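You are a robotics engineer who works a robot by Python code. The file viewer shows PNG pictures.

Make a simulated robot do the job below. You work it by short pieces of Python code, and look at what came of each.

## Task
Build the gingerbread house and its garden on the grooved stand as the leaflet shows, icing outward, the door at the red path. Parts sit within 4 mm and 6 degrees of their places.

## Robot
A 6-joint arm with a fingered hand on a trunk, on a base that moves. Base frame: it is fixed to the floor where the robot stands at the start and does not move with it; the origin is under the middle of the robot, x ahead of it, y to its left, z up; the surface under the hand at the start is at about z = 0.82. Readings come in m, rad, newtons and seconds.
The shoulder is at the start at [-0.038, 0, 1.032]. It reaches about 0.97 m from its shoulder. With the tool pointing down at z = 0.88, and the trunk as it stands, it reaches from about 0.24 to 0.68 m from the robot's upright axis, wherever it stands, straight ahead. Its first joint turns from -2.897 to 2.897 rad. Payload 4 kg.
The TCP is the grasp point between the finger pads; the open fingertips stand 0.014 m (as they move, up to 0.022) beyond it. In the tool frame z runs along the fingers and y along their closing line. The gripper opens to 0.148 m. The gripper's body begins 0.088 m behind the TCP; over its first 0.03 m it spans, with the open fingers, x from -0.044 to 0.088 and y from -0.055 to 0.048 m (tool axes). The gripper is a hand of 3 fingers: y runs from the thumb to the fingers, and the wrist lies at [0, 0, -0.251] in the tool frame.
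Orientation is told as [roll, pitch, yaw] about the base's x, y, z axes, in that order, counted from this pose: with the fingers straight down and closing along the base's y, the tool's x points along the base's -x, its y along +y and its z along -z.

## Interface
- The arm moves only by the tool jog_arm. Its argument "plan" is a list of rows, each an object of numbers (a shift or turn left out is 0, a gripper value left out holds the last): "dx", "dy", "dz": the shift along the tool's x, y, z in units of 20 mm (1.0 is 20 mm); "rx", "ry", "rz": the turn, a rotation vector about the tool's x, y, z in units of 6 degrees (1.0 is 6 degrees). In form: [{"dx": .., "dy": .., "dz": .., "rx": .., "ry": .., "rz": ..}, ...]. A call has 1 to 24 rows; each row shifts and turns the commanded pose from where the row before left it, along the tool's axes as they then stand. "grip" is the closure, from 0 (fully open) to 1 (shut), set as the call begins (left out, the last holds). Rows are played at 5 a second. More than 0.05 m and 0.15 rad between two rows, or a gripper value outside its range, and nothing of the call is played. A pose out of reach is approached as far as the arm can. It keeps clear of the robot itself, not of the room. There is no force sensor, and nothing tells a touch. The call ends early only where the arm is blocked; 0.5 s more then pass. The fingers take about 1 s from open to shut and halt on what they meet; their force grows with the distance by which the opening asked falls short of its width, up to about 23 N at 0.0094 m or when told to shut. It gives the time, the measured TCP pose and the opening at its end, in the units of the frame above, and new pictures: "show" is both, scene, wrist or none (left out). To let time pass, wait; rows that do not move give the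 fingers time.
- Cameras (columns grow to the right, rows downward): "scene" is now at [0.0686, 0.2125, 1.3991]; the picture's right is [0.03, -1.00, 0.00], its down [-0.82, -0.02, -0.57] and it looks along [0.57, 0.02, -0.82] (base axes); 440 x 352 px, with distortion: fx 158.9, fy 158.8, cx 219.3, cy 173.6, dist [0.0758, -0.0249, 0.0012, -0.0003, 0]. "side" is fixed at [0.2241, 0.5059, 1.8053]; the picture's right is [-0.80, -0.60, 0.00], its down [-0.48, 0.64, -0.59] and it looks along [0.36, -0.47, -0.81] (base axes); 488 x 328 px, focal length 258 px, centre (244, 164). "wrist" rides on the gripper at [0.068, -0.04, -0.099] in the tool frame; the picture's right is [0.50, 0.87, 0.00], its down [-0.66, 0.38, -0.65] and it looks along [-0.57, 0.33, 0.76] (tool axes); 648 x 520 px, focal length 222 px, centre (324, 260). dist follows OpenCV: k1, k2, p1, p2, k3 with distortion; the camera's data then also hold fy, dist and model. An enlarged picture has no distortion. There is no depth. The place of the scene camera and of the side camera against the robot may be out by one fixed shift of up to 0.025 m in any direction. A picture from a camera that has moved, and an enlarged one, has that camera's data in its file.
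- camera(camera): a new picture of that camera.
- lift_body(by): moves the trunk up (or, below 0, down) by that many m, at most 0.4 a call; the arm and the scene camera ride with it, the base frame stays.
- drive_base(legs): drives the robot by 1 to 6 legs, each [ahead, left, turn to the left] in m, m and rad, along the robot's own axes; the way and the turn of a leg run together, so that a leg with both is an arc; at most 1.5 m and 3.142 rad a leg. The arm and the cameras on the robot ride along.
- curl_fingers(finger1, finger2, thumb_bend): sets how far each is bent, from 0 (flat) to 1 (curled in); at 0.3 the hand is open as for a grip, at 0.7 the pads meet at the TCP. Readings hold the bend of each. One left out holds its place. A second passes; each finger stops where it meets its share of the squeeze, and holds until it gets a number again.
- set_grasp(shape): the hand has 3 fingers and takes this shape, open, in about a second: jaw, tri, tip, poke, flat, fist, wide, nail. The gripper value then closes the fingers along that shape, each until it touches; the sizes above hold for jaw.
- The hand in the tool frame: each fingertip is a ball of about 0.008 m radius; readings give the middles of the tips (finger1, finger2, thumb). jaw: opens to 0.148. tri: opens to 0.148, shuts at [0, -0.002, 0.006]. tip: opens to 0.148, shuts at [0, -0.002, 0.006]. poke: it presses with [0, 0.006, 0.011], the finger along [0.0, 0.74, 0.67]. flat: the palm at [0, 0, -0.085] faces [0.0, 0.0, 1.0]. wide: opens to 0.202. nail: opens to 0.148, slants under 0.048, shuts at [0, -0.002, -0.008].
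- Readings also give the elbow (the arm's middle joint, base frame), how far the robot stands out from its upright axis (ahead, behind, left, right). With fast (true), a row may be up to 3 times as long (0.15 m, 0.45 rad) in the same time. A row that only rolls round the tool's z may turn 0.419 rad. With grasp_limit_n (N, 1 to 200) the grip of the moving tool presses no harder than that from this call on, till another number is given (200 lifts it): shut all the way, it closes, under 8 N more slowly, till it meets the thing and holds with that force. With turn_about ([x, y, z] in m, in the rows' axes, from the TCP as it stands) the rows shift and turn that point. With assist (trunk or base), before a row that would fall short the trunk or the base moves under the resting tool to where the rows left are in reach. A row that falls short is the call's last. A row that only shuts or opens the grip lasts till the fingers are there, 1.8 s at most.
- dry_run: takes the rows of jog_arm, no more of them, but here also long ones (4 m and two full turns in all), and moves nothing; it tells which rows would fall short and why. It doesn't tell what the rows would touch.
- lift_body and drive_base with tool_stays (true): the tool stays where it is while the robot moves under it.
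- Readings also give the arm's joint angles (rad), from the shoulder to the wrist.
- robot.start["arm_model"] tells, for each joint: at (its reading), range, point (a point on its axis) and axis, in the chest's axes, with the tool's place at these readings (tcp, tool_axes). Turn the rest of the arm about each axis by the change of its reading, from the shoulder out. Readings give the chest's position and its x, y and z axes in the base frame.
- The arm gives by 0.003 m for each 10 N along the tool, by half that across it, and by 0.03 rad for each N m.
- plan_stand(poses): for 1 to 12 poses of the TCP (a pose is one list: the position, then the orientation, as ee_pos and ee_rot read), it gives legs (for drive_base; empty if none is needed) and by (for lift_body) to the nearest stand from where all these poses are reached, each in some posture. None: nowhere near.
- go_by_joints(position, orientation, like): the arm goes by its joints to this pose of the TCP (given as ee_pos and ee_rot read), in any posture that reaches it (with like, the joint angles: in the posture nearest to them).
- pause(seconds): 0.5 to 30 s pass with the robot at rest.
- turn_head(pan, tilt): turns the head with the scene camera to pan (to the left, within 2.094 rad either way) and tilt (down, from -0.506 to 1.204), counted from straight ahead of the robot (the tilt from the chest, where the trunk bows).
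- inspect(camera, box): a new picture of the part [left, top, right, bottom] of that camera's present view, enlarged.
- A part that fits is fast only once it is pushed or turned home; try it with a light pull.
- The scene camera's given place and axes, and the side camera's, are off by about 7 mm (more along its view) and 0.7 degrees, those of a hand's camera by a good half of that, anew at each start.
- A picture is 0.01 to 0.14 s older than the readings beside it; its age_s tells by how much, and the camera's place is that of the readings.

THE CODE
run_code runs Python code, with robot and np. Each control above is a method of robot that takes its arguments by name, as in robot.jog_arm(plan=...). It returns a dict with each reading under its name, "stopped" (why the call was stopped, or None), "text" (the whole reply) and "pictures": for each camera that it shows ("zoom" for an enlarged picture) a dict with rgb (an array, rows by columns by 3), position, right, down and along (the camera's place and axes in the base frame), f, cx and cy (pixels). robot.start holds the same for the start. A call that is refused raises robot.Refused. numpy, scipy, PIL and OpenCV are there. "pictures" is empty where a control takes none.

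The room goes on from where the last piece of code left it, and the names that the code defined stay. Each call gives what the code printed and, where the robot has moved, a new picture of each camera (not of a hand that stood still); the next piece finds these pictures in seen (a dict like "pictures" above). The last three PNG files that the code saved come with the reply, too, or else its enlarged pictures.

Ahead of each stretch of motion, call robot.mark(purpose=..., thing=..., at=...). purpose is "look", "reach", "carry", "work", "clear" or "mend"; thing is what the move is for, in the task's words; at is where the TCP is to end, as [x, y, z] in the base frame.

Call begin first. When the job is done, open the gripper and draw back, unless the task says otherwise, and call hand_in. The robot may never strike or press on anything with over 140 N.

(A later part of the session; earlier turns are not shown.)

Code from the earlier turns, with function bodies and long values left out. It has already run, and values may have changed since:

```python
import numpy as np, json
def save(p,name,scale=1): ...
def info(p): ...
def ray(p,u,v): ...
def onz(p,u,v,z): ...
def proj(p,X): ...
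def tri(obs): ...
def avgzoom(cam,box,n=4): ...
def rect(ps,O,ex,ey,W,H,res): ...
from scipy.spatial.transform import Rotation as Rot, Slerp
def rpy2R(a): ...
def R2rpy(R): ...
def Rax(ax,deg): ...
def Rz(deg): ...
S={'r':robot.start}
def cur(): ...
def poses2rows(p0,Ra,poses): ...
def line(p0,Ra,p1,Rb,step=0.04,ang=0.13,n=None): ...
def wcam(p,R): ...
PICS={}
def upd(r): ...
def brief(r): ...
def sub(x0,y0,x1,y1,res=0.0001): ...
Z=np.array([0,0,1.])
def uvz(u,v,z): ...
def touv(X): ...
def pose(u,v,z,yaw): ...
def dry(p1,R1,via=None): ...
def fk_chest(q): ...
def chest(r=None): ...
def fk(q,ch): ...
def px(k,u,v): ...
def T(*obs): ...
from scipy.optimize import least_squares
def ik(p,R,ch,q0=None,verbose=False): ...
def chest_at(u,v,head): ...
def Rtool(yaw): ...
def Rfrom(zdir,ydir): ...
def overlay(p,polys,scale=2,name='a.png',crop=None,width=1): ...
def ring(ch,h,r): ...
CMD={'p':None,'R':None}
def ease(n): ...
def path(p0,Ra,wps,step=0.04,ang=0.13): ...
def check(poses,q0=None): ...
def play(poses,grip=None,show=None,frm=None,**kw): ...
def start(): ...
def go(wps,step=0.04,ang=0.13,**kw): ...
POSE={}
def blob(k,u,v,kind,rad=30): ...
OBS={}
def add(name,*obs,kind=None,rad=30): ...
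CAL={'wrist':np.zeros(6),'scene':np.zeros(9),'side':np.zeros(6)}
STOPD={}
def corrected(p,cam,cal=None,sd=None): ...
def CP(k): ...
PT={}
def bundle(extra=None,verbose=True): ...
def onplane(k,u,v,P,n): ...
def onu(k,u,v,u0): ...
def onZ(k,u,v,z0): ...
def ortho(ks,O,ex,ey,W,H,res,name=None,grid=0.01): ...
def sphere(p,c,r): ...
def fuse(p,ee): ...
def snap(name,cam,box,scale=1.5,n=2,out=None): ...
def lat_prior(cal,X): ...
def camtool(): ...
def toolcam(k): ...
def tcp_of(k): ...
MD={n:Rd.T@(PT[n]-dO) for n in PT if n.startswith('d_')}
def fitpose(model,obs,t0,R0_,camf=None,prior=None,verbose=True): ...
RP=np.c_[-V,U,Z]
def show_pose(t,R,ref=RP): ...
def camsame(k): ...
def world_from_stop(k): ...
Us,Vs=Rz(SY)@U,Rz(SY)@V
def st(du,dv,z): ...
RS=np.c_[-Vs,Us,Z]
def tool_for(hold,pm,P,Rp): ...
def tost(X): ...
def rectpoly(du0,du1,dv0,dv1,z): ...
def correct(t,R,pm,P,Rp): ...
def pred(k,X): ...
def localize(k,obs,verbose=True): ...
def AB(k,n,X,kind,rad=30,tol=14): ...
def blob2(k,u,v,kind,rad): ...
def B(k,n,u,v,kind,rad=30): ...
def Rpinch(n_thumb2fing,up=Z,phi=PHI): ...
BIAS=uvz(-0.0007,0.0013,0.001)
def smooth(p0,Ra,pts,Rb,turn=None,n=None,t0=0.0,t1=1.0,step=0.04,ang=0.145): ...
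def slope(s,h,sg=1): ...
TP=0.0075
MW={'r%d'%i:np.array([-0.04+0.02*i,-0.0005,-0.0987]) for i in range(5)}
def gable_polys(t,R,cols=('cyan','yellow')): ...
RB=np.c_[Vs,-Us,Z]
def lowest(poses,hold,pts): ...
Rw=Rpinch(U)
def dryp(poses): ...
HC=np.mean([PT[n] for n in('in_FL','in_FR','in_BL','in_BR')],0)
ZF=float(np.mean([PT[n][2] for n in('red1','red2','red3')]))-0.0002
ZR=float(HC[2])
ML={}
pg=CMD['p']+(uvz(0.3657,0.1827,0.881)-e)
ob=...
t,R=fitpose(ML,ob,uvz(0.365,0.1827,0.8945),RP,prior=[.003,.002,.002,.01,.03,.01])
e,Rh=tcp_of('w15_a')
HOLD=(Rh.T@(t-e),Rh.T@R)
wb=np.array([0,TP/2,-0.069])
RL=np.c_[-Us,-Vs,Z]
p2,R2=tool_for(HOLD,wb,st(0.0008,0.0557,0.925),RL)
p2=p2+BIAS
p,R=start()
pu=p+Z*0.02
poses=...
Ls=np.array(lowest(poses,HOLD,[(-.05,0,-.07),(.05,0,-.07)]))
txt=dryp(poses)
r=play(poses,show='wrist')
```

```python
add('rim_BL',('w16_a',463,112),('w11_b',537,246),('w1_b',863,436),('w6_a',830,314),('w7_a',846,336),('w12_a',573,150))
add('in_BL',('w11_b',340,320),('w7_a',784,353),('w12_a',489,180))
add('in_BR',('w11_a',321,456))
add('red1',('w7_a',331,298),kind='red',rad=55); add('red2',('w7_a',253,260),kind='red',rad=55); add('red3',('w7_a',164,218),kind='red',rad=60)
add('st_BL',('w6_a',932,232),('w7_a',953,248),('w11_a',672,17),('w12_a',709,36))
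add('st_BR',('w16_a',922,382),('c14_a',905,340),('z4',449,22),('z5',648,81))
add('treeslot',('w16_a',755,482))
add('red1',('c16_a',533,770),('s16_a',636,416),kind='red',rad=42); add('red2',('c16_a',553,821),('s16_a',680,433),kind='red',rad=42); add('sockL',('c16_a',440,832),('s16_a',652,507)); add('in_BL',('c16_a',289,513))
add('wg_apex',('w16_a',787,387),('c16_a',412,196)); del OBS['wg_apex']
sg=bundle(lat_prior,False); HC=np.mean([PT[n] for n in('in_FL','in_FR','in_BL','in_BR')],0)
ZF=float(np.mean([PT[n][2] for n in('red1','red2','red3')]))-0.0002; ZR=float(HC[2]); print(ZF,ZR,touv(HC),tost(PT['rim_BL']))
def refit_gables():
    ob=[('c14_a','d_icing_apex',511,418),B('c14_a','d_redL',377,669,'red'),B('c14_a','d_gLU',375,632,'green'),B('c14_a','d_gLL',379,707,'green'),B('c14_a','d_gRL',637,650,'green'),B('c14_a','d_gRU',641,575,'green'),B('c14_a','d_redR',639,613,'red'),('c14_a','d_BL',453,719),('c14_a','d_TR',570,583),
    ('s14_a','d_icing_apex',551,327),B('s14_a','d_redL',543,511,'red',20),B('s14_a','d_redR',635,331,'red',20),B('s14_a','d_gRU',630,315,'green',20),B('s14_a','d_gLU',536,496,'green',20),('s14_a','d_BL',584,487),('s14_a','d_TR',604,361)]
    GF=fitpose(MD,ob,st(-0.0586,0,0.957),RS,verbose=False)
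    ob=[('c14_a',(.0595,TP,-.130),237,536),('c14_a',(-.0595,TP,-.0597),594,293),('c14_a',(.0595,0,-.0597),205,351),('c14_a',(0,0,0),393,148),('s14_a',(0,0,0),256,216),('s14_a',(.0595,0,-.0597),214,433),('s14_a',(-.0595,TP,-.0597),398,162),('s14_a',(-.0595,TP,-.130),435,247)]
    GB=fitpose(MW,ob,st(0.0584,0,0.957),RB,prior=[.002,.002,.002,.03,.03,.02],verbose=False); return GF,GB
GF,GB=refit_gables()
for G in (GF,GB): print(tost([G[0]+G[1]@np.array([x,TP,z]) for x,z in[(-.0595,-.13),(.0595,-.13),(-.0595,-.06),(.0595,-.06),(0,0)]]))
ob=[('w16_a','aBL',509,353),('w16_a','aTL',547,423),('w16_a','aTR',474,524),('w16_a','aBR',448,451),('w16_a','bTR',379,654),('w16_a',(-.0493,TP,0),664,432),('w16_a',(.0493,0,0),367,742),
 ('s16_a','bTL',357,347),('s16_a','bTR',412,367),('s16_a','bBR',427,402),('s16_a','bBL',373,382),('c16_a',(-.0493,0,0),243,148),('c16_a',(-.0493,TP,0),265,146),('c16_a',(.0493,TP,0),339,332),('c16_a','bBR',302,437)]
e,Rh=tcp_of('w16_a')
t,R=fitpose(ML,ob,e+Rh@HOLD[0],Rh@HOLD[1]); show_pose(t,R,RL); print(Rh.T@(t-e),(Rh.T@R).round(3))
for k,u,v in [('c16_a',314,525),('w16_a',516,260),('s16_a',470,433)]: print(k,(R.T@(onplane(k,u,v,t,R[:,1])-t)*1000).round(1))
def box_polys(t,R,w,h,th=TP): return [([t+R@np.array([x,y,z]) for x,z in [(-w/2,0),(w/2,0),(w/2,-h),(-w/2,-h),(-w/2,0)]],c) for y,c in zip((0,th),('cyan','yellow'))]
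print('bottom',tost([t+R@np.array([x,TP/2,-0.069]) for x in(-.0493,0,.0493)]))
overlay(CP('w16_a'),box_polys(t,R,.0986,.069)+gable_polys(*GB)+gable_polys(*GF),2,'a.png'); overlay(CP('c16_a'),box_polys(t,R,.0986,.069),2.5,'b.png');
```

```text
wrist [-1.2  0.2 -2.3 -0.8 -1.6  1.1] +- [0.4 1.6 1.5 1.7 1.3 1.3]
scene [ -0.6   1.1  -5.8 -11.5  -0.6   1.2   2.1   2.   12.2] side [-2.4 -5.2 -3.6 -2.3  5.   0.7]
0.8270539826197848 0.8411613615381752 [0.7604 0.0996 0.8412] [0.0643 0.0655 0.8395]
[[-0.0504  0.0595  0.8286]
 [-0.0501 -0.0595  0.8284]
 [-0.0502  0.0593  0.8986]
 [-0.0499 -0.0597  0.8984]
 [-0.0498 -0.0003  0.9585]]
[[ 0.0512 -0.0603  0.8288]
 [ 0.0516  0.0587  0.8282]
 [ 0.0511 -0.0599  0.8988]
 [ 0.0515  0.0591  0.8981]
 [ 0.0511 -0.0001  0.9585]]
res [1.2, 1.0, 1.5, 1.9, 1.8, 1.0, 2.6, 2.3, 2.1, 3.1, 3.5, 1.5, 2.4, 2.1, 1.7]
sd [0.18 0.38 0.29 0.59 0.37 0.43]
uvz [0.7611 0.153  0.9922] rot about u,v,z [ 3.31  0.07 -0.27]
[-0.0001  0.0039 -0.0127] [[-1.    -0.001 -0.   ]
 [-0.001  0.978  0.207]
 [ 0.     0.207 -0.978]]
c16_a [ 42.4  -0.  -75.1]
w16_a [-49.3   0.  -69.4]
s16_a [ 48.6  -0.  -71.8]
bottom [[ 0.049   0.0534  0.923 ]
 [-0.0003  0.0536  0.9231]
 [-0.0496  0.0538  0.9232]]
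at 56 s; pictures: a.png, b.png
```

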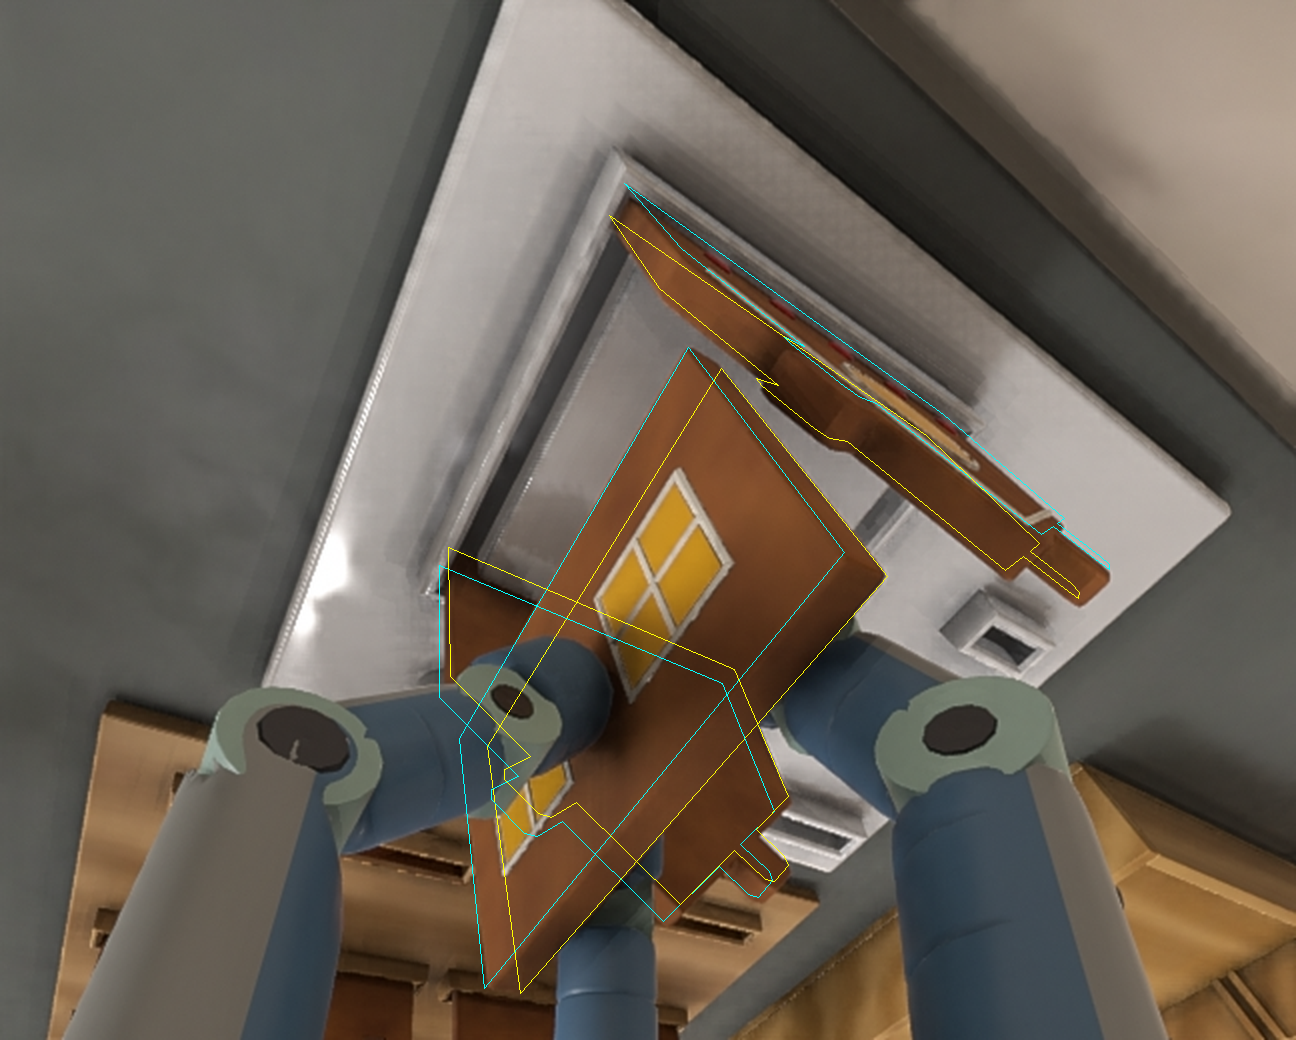

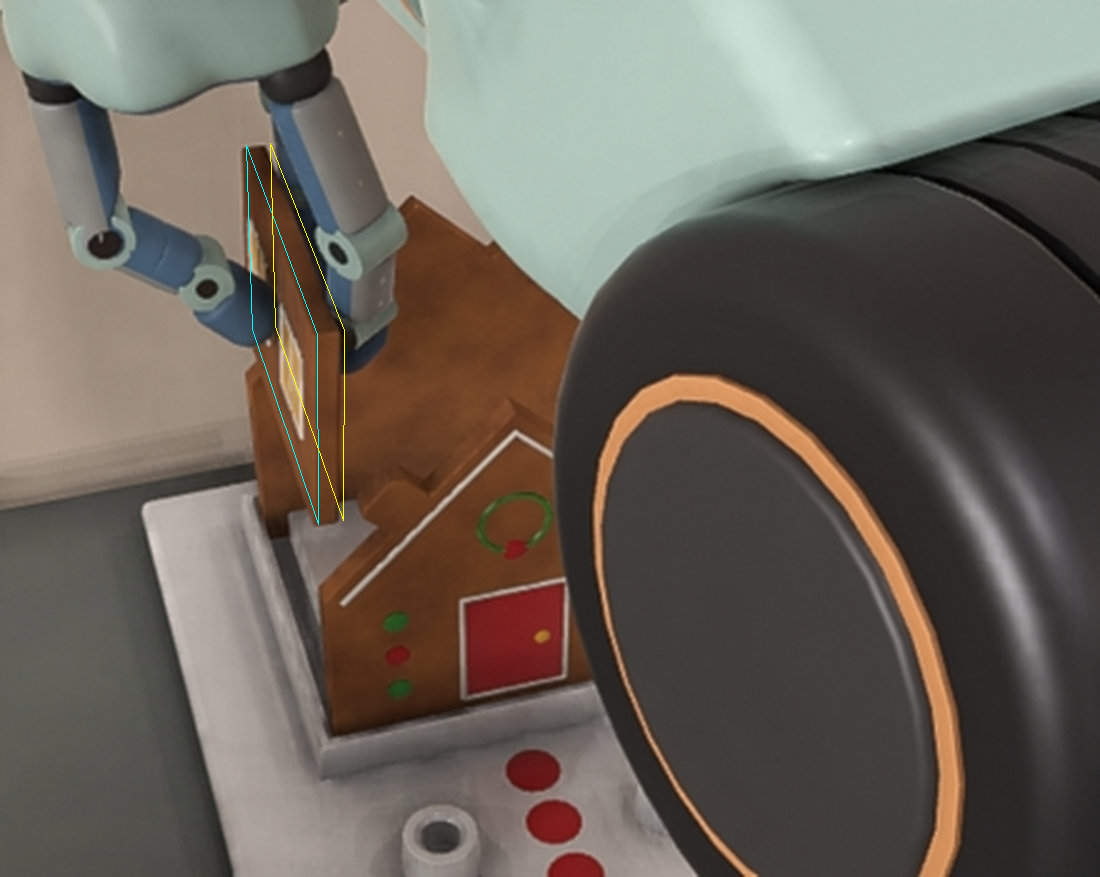

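```python
def GP(G,x,y,z): return G[0]+G[1]@np.array([x,y,z])
def joint(model,obs,static,t0,R0_,key,prior=None):
    """fit a part and the wrist stop's pose together"""
    sd=np.r_[[.0012]*3,[.002]*3]
    def cam(k,x): 
        kk=(POSE[k]['cam'],POSE[k]['stop']); return corrected(PICS[k],kk[0],CAL,x[6:] if kk==key else STOPD.get(kk))
    def f(x):
        R=Rot.from_rotvec(x[3:6]).as_matrix()@R0_; res=[]; cams={k:cam(k,x) for k in {o[0] for o in obs+static}}
        for k,n,u,v in obs: res.append(proj(cams[k],t0+x[:3]+R@(model[n] if isinstance(n,str) else np.array(n)))[0]-px(k,u,v))
        for k,n,u,v in static: res.append(proj(cams[k],PT[n] if isinstance(n,str) else n)[0]-px(k,u,v))
        return np.r_[np.ravel(res),x[6:]/sd,x[:6]/(prior if prior is not None else 1.0)]
    o=least_squares(f,np.zeros(12),x_scale=1e-3,loss='soft_l1',f_scale=1.5); STOPD[key]=o.x[6:]
    print('res',np.linalg.norm(o.fun[:-12].reshape(-1,2),axis=1).round(1),'stop',(o.x[6:]*1000).round(1))
    return t0+o.x[:3],Rot.from_rotvec(o.x[3:6]).as_matrix()@R0_
def key(k): return (POSE[k]['cam'],POSE[k]['stop'])
static=[('w16_a','rim_BL',463,112),('w16_a','st_BR',922,382),('w16_a','treeslot',755,482),('w16_a',GP(GB,0,TP,-.0004),757,434),('w16_a',GP(GB,0,-.0005,-.007),772,391),('w16_a',GP(GB,.0595,TP,-.0597),497,224),('w16_a',GP(GF,0,0,-.0004),497,695),('w16_a',GP(GF,.0595,TP,-.0597),593,599)]
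t,R=joint(ML,ob,static,t,R,key('w16_a')); show_pose(t,R,RL)
print('bottom',tost([t+R@np.array([x,TP/2,-0.070]) for x in(-.0493,0,.0493)]))
overlay(CP('w16_a'),box_polys(t,R,.0986,.070)+gable_polys(*GB)+gable_polys(*GF),2,'a.png')
overlay(CP('s16_a'),box_polys(t,R,.0986,.070)+gable_polys(*GF),4,'b.png',crop=(500,500,1300,1150));
```

```text
res [1.2 0.5 0.6 1.5 0.7 1.4 0.9 1.6 0.6 1.7 2.5 0.6 0.6 0.9 0.8 3.8 0.7 0.8 0.5 1.1 1.1 2.2 0.4] stop [ 0.4  0.8 -1.6 -5.2 -0.2 -1.5]
uvz [0.7618 0.154  0.9909] rot about u,v,z [ 3.23  0.17 -0.01]
bottom [[ 0.0496  0.0546  0.9206]
 [ 0.0003  0.0546  0.9208]
 [-0.049   0.0546  0.921 ]]
at 56 s; pictures: a.png, b.png
```

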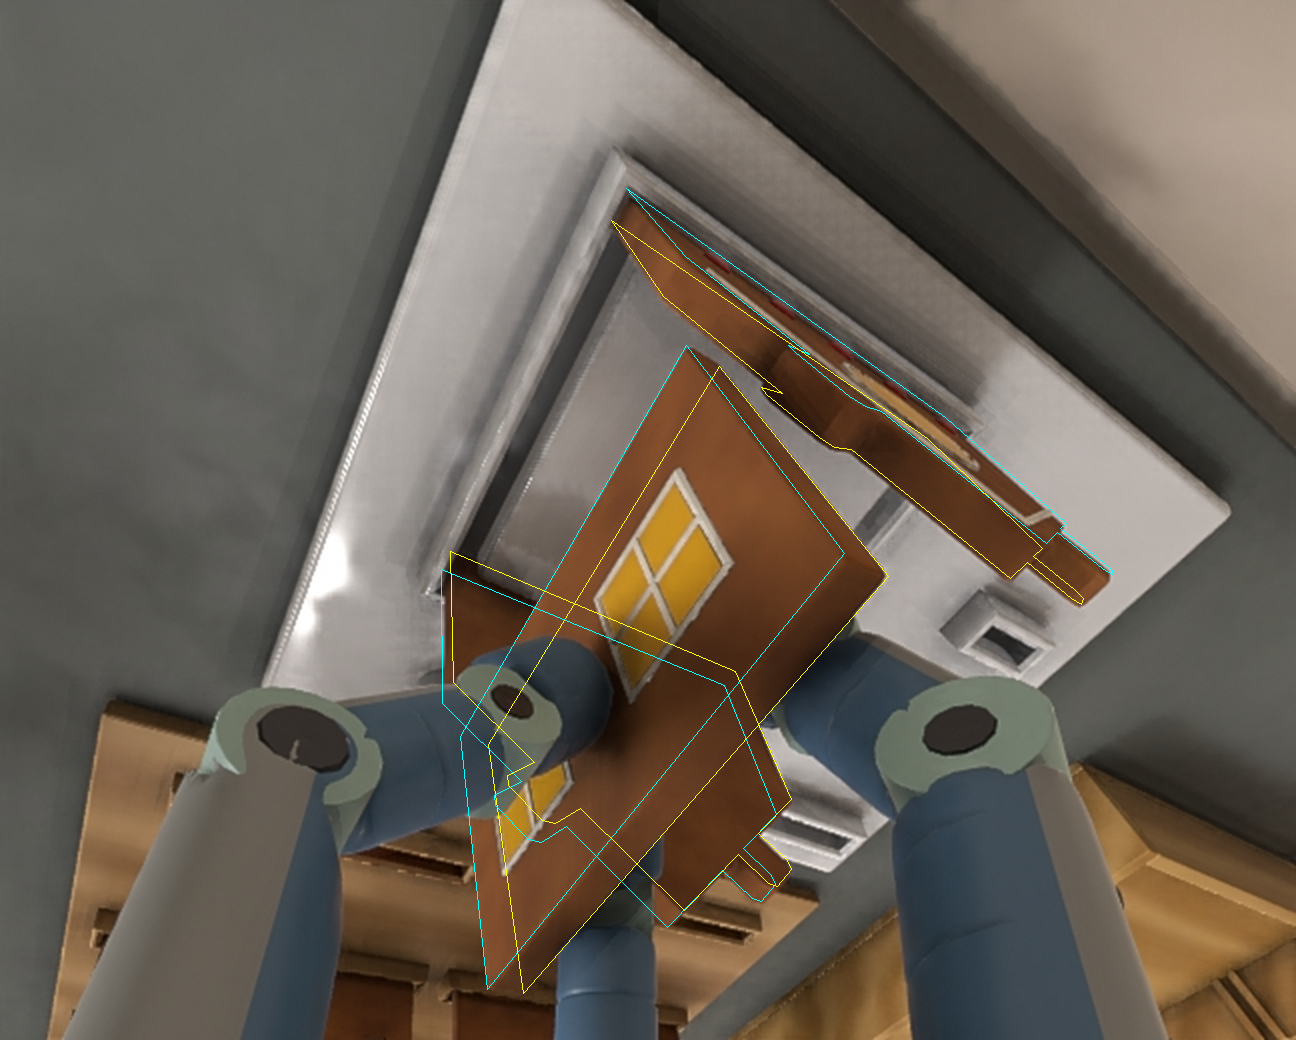

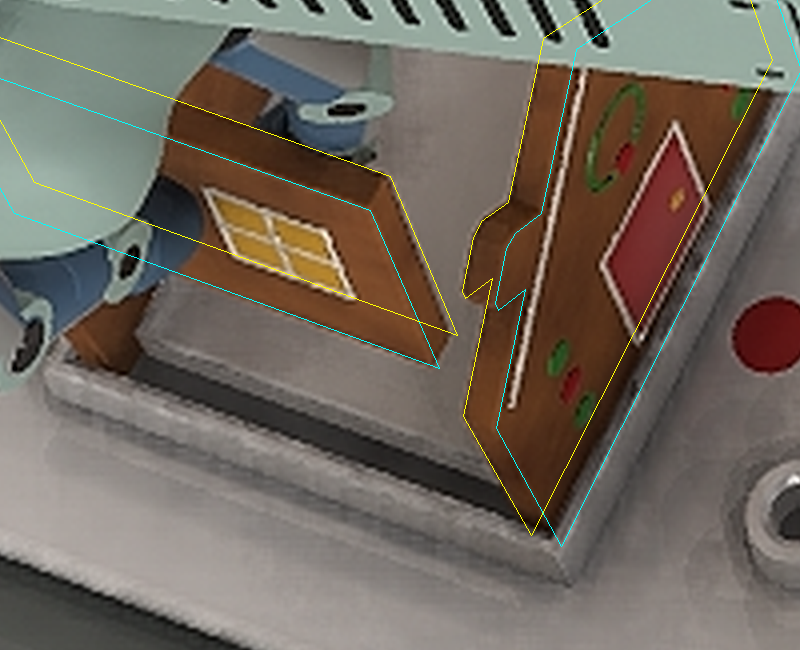

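```python
def tool_view(k,ref):
    e,Rh=tcp_of(ref); c=CP(k); q=dict(c); q.update(position=Rh.T@(c['position']-e),right=Rh.T@c['right'],down=Rh.T@c['down'],along=Rh.T@c['along']); return q
def mirror(q):
    m=np.array([-1,1,1.]); q=dict(q); q.update({a:q[a]*m for a in('position','right','down','along')}); return q
q10=tool_view('c10_a','w10_a'); q16=tool_view('c16_a','w16_a'); q16s=tool_view('s16_a','w16_a'); qw=toolcam('w16_a'); qw10=toolcam('w10_a')
print('inner PIP',tri([(q10,*px('c10_a',697,392)),(mirror(q10),*px('c10_a',379,468))]))
print('inner DIP',tri([(q10,*px('c10_a',647,488)),(mirror(q10),*px('c10_a',432,544))]))
print('outer PIP',tri([(qw,*px('w16_a',720,546)),(mirror(q16),*px('c16_a',339,252))]))
print('thumb PIP',tri([(qw,*px('w16_a',227,553)),(mirror(q16),*px('c16_a',104,244))]))
print('thumb DIP',tri([(qw,*px('w16_a',384,526)),(mirror(q16),*px('c16_a',207,288))]))
print(S['r']['fingertips'])
snap('c16_b','scene',[175,110,235,170],2.5,out='a'); snap('s16_b','side',[130,205,200,255],2,out='b');
```

```text
inner PIP (array([ 0.0378,  0.0339, -0.0357]), [1.461945050922182e-05, 1.4619450509165927e-05])
inner DIP (array([ 0.027 ,  0.0277, -0.0044]), [0.00028819116415489484, 0.0002881911641549501])
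outer PIP (array([ 0.045 ,  0.0172, -0.0335]), [0.00030379625885619565, 0.0003037962588561923])
thumb PIP (array([ 0.0105, -0.0422, -0.0344]), [7.085691416101845e-05, 7.085691416101939e-05])
thumb DIP (array([ 0.0085, -0.0191, -0.0087]), [0.0001514575596890972, 0.00015145755968909663])
[[0.0173, 0.0134, 0.0081], [-0.0174, 0.0133, 0.0073], [0.0004, -0.0056, 0.0038]]
at 56 s; pictures: a.png, b.png
```

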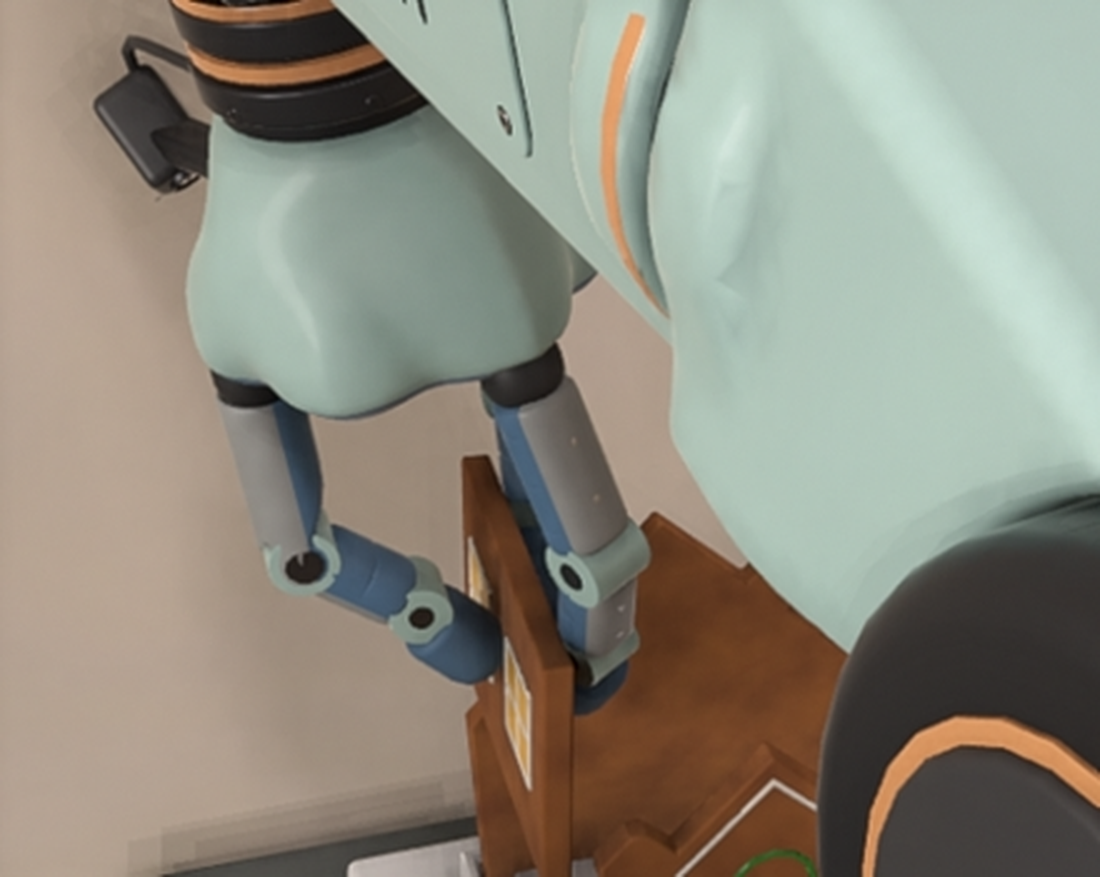

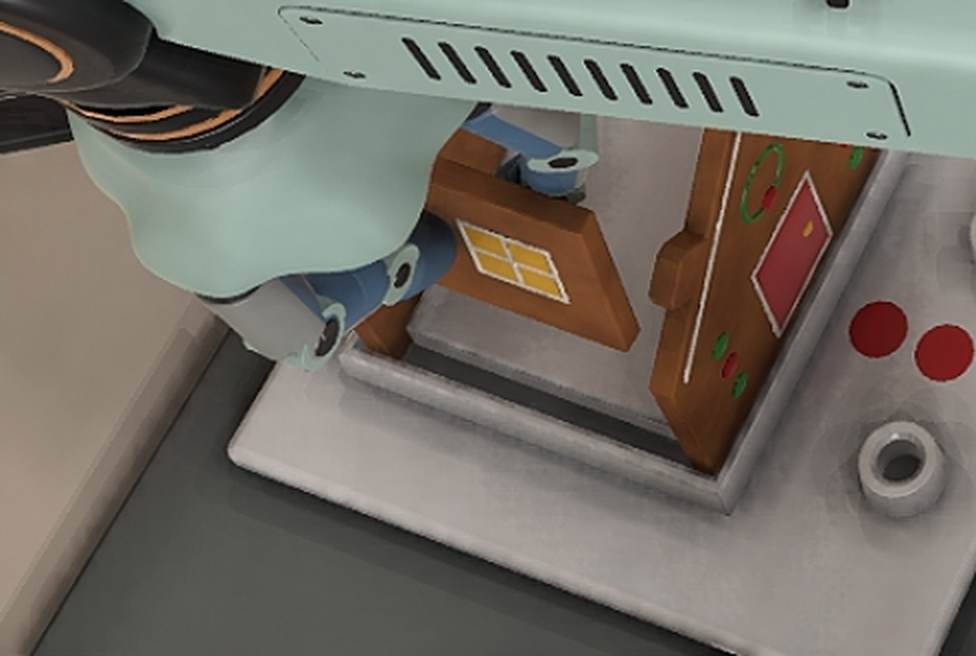

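```python
wb=np.array([0,TP/2,-0.070])
RL6=Rax(Us,-6)@RL; print('top outward?',tost(st(0,0,0)+RL6[:,2]))
pa,Ra_=correct(t,R,wb,st(0.0006,0.0565,0.912),RL6); pb,_=correct(t,R,wb,st(0.0006,0.0557,0.849),RL6)
poses=path(*start(),[(pa,Ra_,0.005),(pb,Ra_,0.012)],ang=0.06); print(len(poses),check(poses))
KN=np.array([[.0535,.021,-.034],[.0502,.029,-.034]])
e,Rh=tcp_of('w16_a'); off=e-CMD['p']
for q,Q in poses[::2]+poses[-1:]: print(tost(q+off+KN@Q.T).round(4).ravel())
robot.mark(purpose='carry',thing='left side wall',at=(pb-Z*0.022).tolist())
r=play(poses,show='wrist')
snap('w17_a','wrist',[230,40,450,330],out='a')
snap('c17_a','scene',[183,130,263,198],2.5,out='b')
snap('s17_a','side',[138,183,218,257],2,out='c');
```

```text
top outward? [-0.      0.1045  0.9945]
10 {'err': np.float64(0.0), 'qmin': array([-0.34,  0.59,  0.  ,  0.66, -0.38,  1.54,  1.84]), 'qmax': array([-0.28,  0.64,  0.  ,  0.88, -0.25,  1.73,  1.94]), 'qend': array([-0.33,  0.61,  0.  ,  0.88, -0.37,  1.54,  1.94])}
[0.0541 0.0453 1.0127 0.0508 0.0375 1.0142]
[0.0541 0.0541 1.0087 0.0507 0.0464 1.0108]
[0.0541 0.0584 0.996  0.0507 0.0508 0.9985]
[0.0541 0.0582 0.975  0.0507 0.0506 0.9775]
[0.0541 0.0579 0.954  0.0507 0.0503 0.9565]
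[0.0541 0.0578 0.9435 0.0507 0.0502 0.946 ]
t 58.0 uvz [0.7622 0.1683 0.9066] err mm [ 1.3 -1.  -0.4] deg [-0.04 -0.02 -0.03] w 0.0107 q [-0.328, 0.616, 0.0, 0.88, -0.372, 1.541, 1.943] stopped None
{"joints allow a turn about the tool's z of": [1.047, -4.887]}
at 58 s; pictures: scene, wrist, side, a.png, b.png, c.png
```

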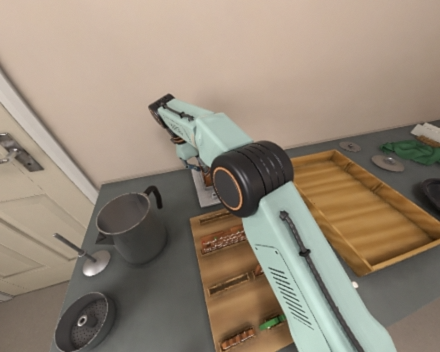

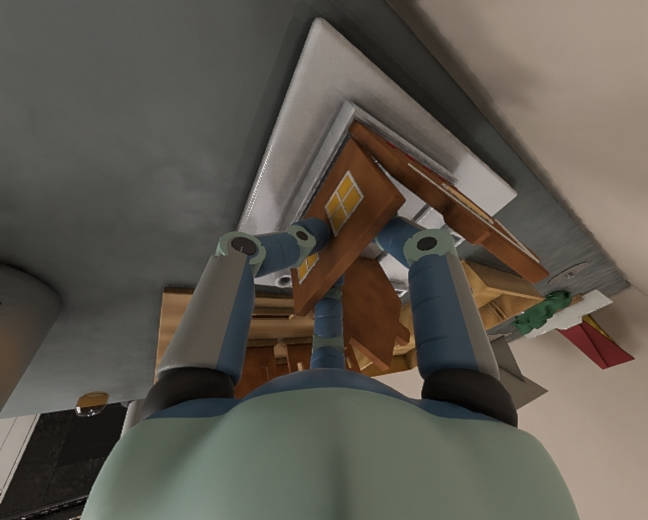

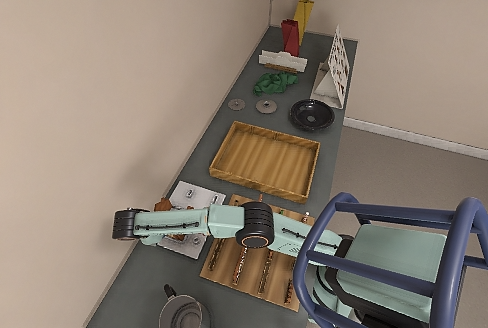

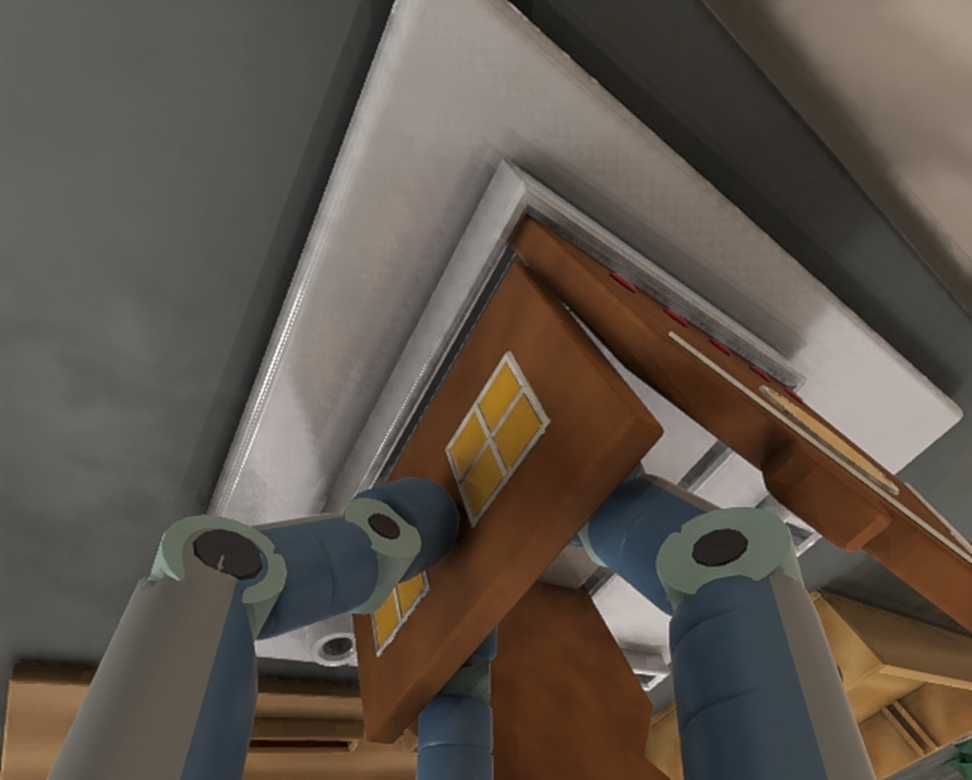

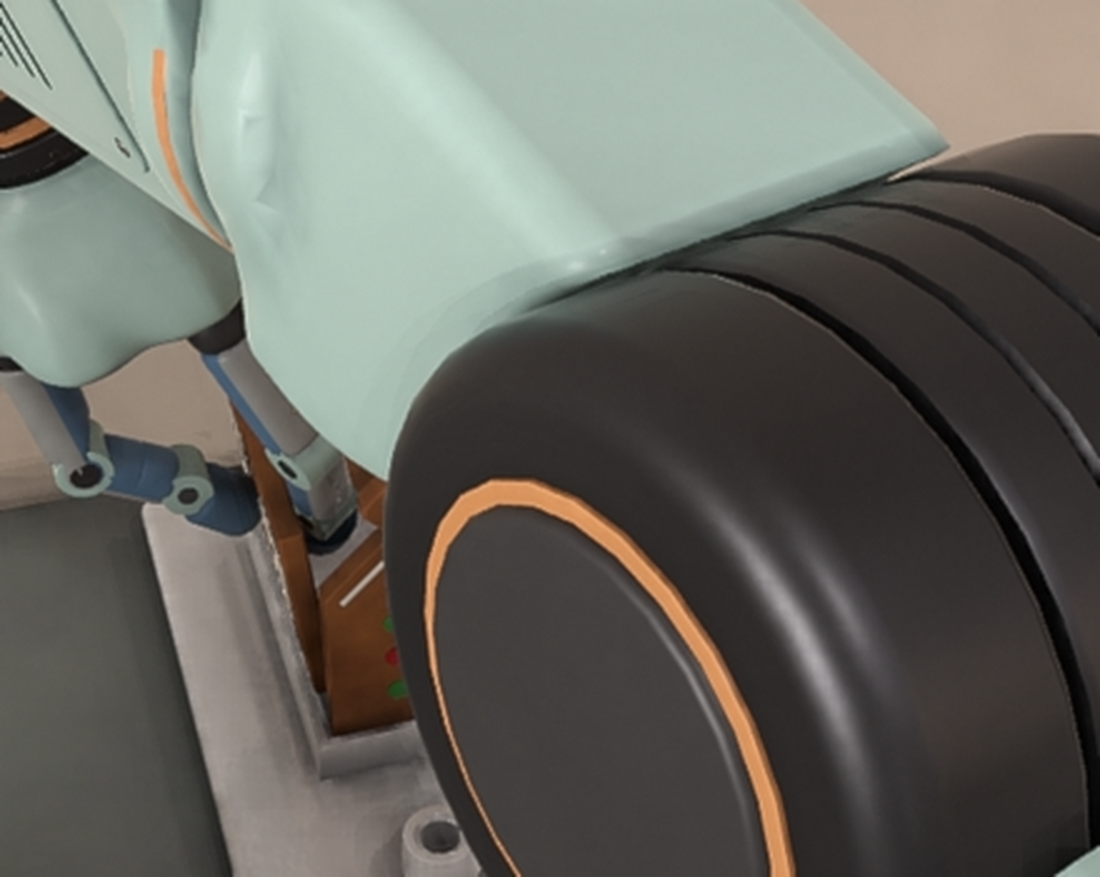

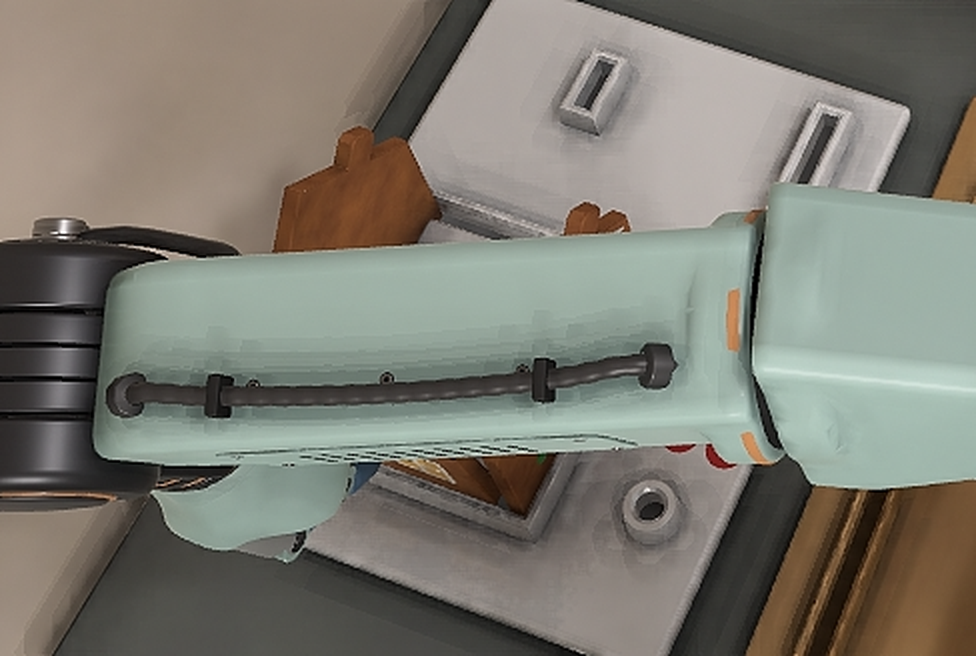

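```python
e,Rh=tcp_of('w16_a'); HOLD=(Rh.T@(t-e),Rh.T@R)
snap('w17_b','wrist',[290,95,400,183])
localize('w17_a',[('w17_a','rim_BL',526,182),('w17_a','st_BR',962,414),('w17_a','sockL',336,648),('w17_a',GP(GF,.0595,TP,-.0597),587,587),('w17_a',GP(GB,*MW['r4']),622,282),('w17_a',GP(GB,*MW['r3']),676,316)])
e,Rh=tcp_of('w17_a'); t,R=e+Rh@HOLD[0],Rh@HOLD[1]; show_pose(t,R,RL)
print('bottom',tost([t+R@np.array([x,TP/2,-0.070]) for x in(-.0493,0,.0493)]))
polys=[(rectpoly(-.0592,.0592,-.0603,.0603,ZR-0.003),'red'),(rectpoly(-.0643,.0643,-.0655,.0655,ZR-0.001),'lime')]
overlay(CP('w17_b'),polys+box_polys(t,R,.0986,.070),2,'a.png'); overlay(CP('c17_a'),polys+box_polys(t,R,.0986,.070),5,'b.png',crop=(300,900,1000,1600));
```

```text
w17_a shift [ 0.2  1.5  0.5 -0.4  0.6  0.1] res [ 4.64  0.96  1.36 87.36  0.88  0.88]
uvz [0.7626 0.1693 0.9201] rot about u,v,z [-5.96 -0.11  0.11]
bottom [[ 0.0507  0.0588  0.8511]
 [ 0.0014  0.0587  0.8509]
 [-0.0479  0.0586  0.8507]]
at 58 s; pictures: a.png, b.png
```

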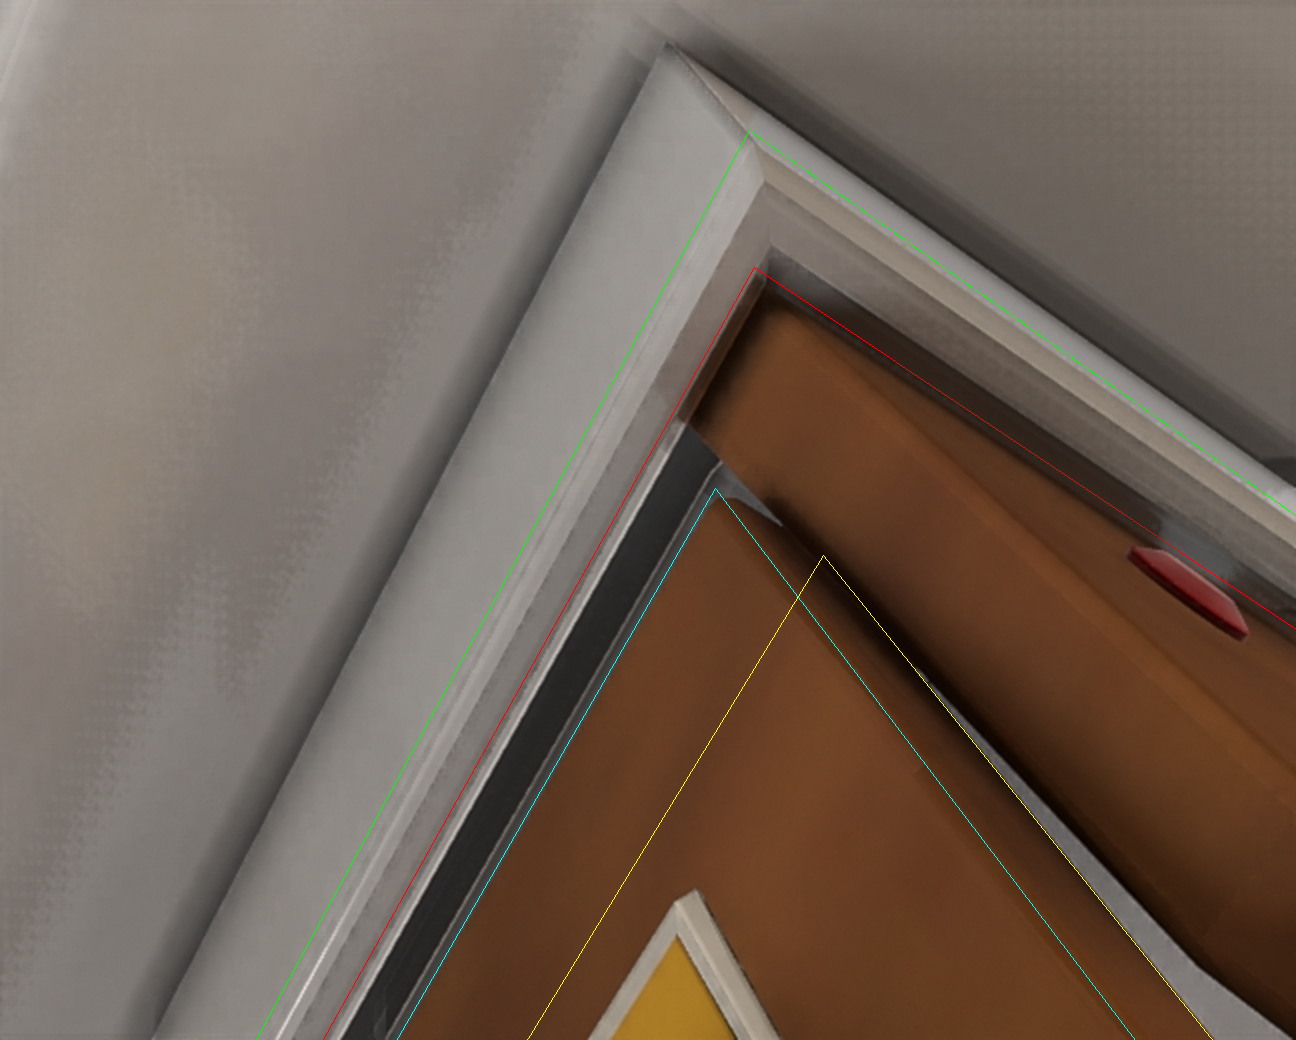

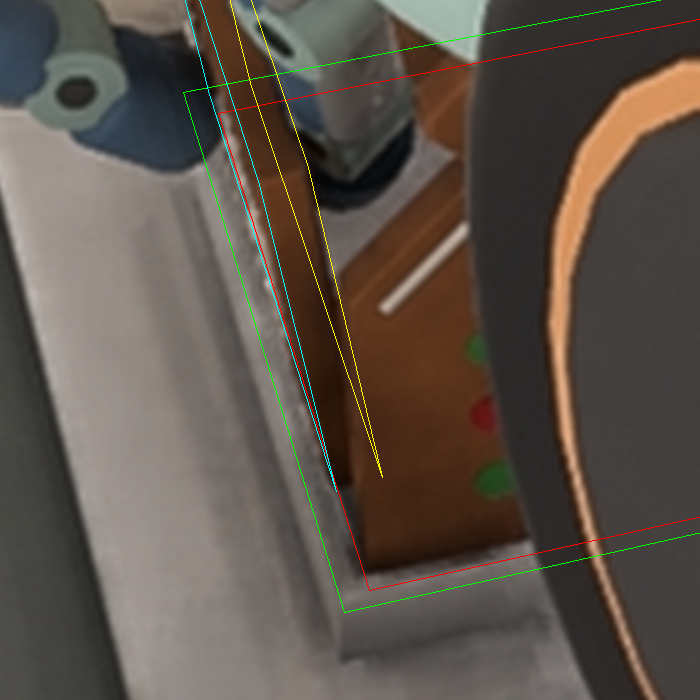

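```python
pa,Ra_=correct(t,R,wb,st(0.0007,0.0557,0.8445),RL6)
r=go([(pa+Z*0.003,Ra_,0.005),(pa,Ra_,0.005)])
snap('w18_a','wrist',[230,40,450,330],out='c'); snap('w18_b','wrist',[290,95,400,183]); snap('c18_a','scene',[183,130,263,198],2.5)
e,Rh=tcp_of('w18_a'); t,R=e+Rh@HOLD[0],Rh@HOLD[1]; show_pose(t,R,RL)
print('bottom',tost([t+R@np.array([x,TP/2,-0.070]) for x in(-.0493,0,.0493)]))
overlay(CP('w18_b'),polys+box_polys(t,R,.0986,.070),1.5,'a.png'); overlay(CP('c18_a'),polys+box_polys(t,R,.0986,.070),5,'b.png',crop=(300,900,1000,1600));
```

```text
t 58.8 uvz [0.7607 0.1655 0.9006] err mm [ 0.3 -0.8 -0.1] deg [-0.01 -0.34 -0.02] w 0.0106 q [-0.321, 0.607, 0.0, 0.911, -0.37, 1.517, 1.946] stopped None
{"joints allow a turn about the tool's z of": [1.047, -4.887]}
uvz [0.7606 0.1652 0.9134] rot about u,v,z [-5.95 -0.15 -0.02]
bottom [[ 0.0488  0.0546  0.8444]
 [-0.0005  0.0546  0.8442]
 [-0.0498  0.0546  0.844 ]]
at 59 s; pictures: scene, wrist, side, c.png, a.png, b.png
```

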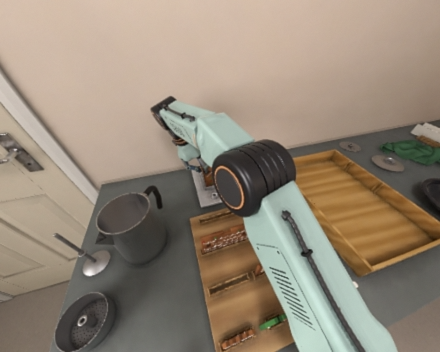

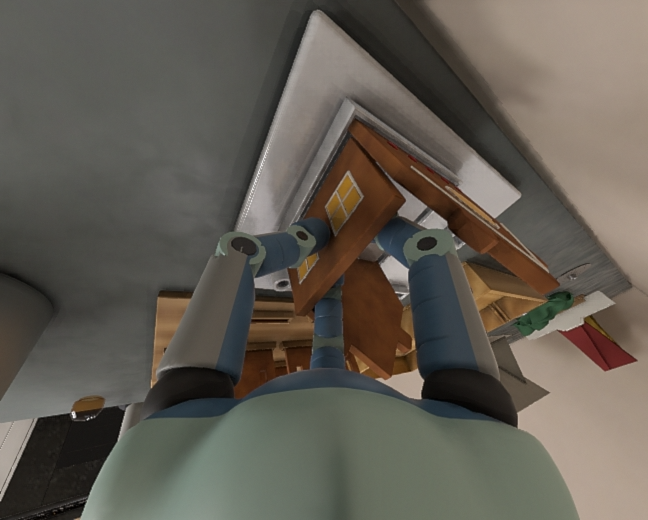

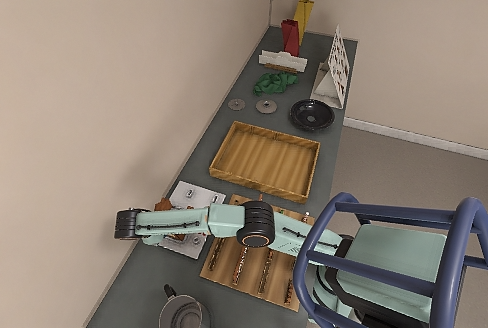

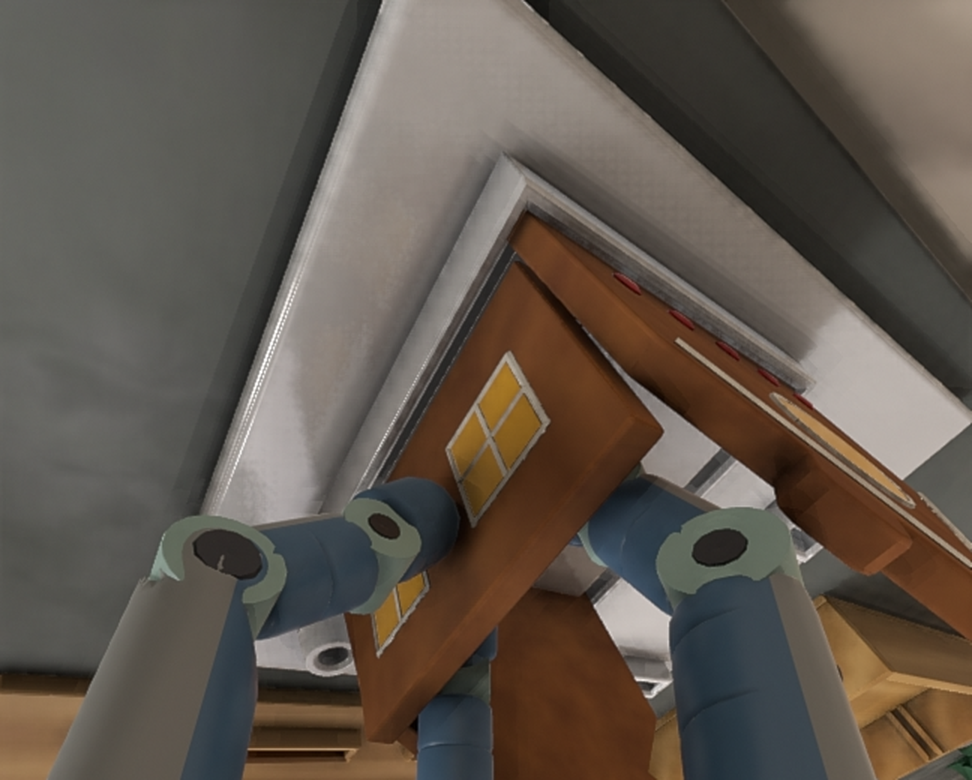

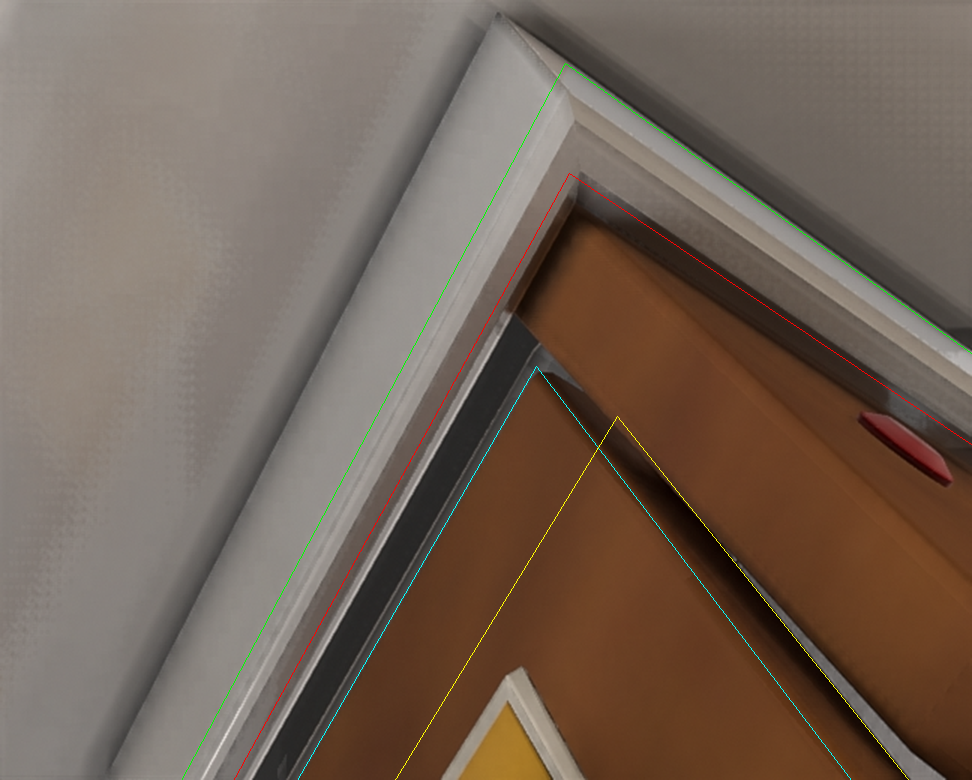

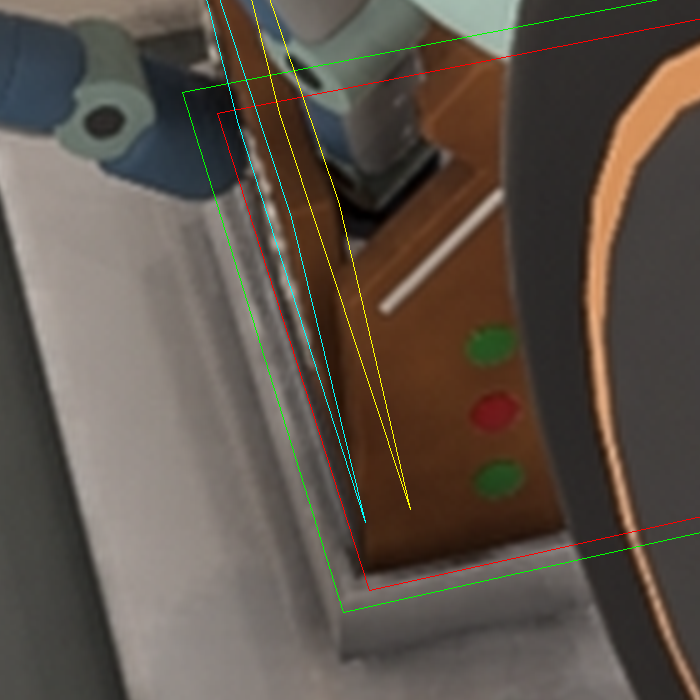

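```python
p,R=start(); p=p+Us*0.0004
dz=0.8445-ZF+0.001
wps=[(p-Z*0.003,R),(p-Z*0.0065,R),(p-Z*0.0095-Vs*0.0015,R),(p-Z*0.0125-Vs*0.003,R),(p-Z*0.0155-Vs*0.0042,R),(p-Z*dz-Vs*0.0048,R)]
robot.mark(purpose='carry',thing='left side wall',at=wps[-1][0].tolist())
r=play(wps,show='wrist'); print(r['fingertips'])
snap('w19_a','wrist',[230,40,450,330],out='a'); snap('c19_a','scene',[183,130,263,198],2.5,out='b');
```

```text
t 60.4 uvz [0.7625 0.1603 0.884 ] err mm [ 1.8 -1.2  1.8] deg [ 0.29 -0.12  0.09] w 0.0104 q [-0.311, 0.611, 0.0, 0.953, -0.367, 1.47, 1.951] stopped None
{"joints allow a turn about the tool's z of": [1.047, -4.887]}
[[0.0173, 0.0134, 0.0081], [-0.0174, 0.0133, 0.0073], [0.0004, -0.0056, 0.0038]]
at 60 s; pictures: scene, wrist, side, a.png, b.png
```

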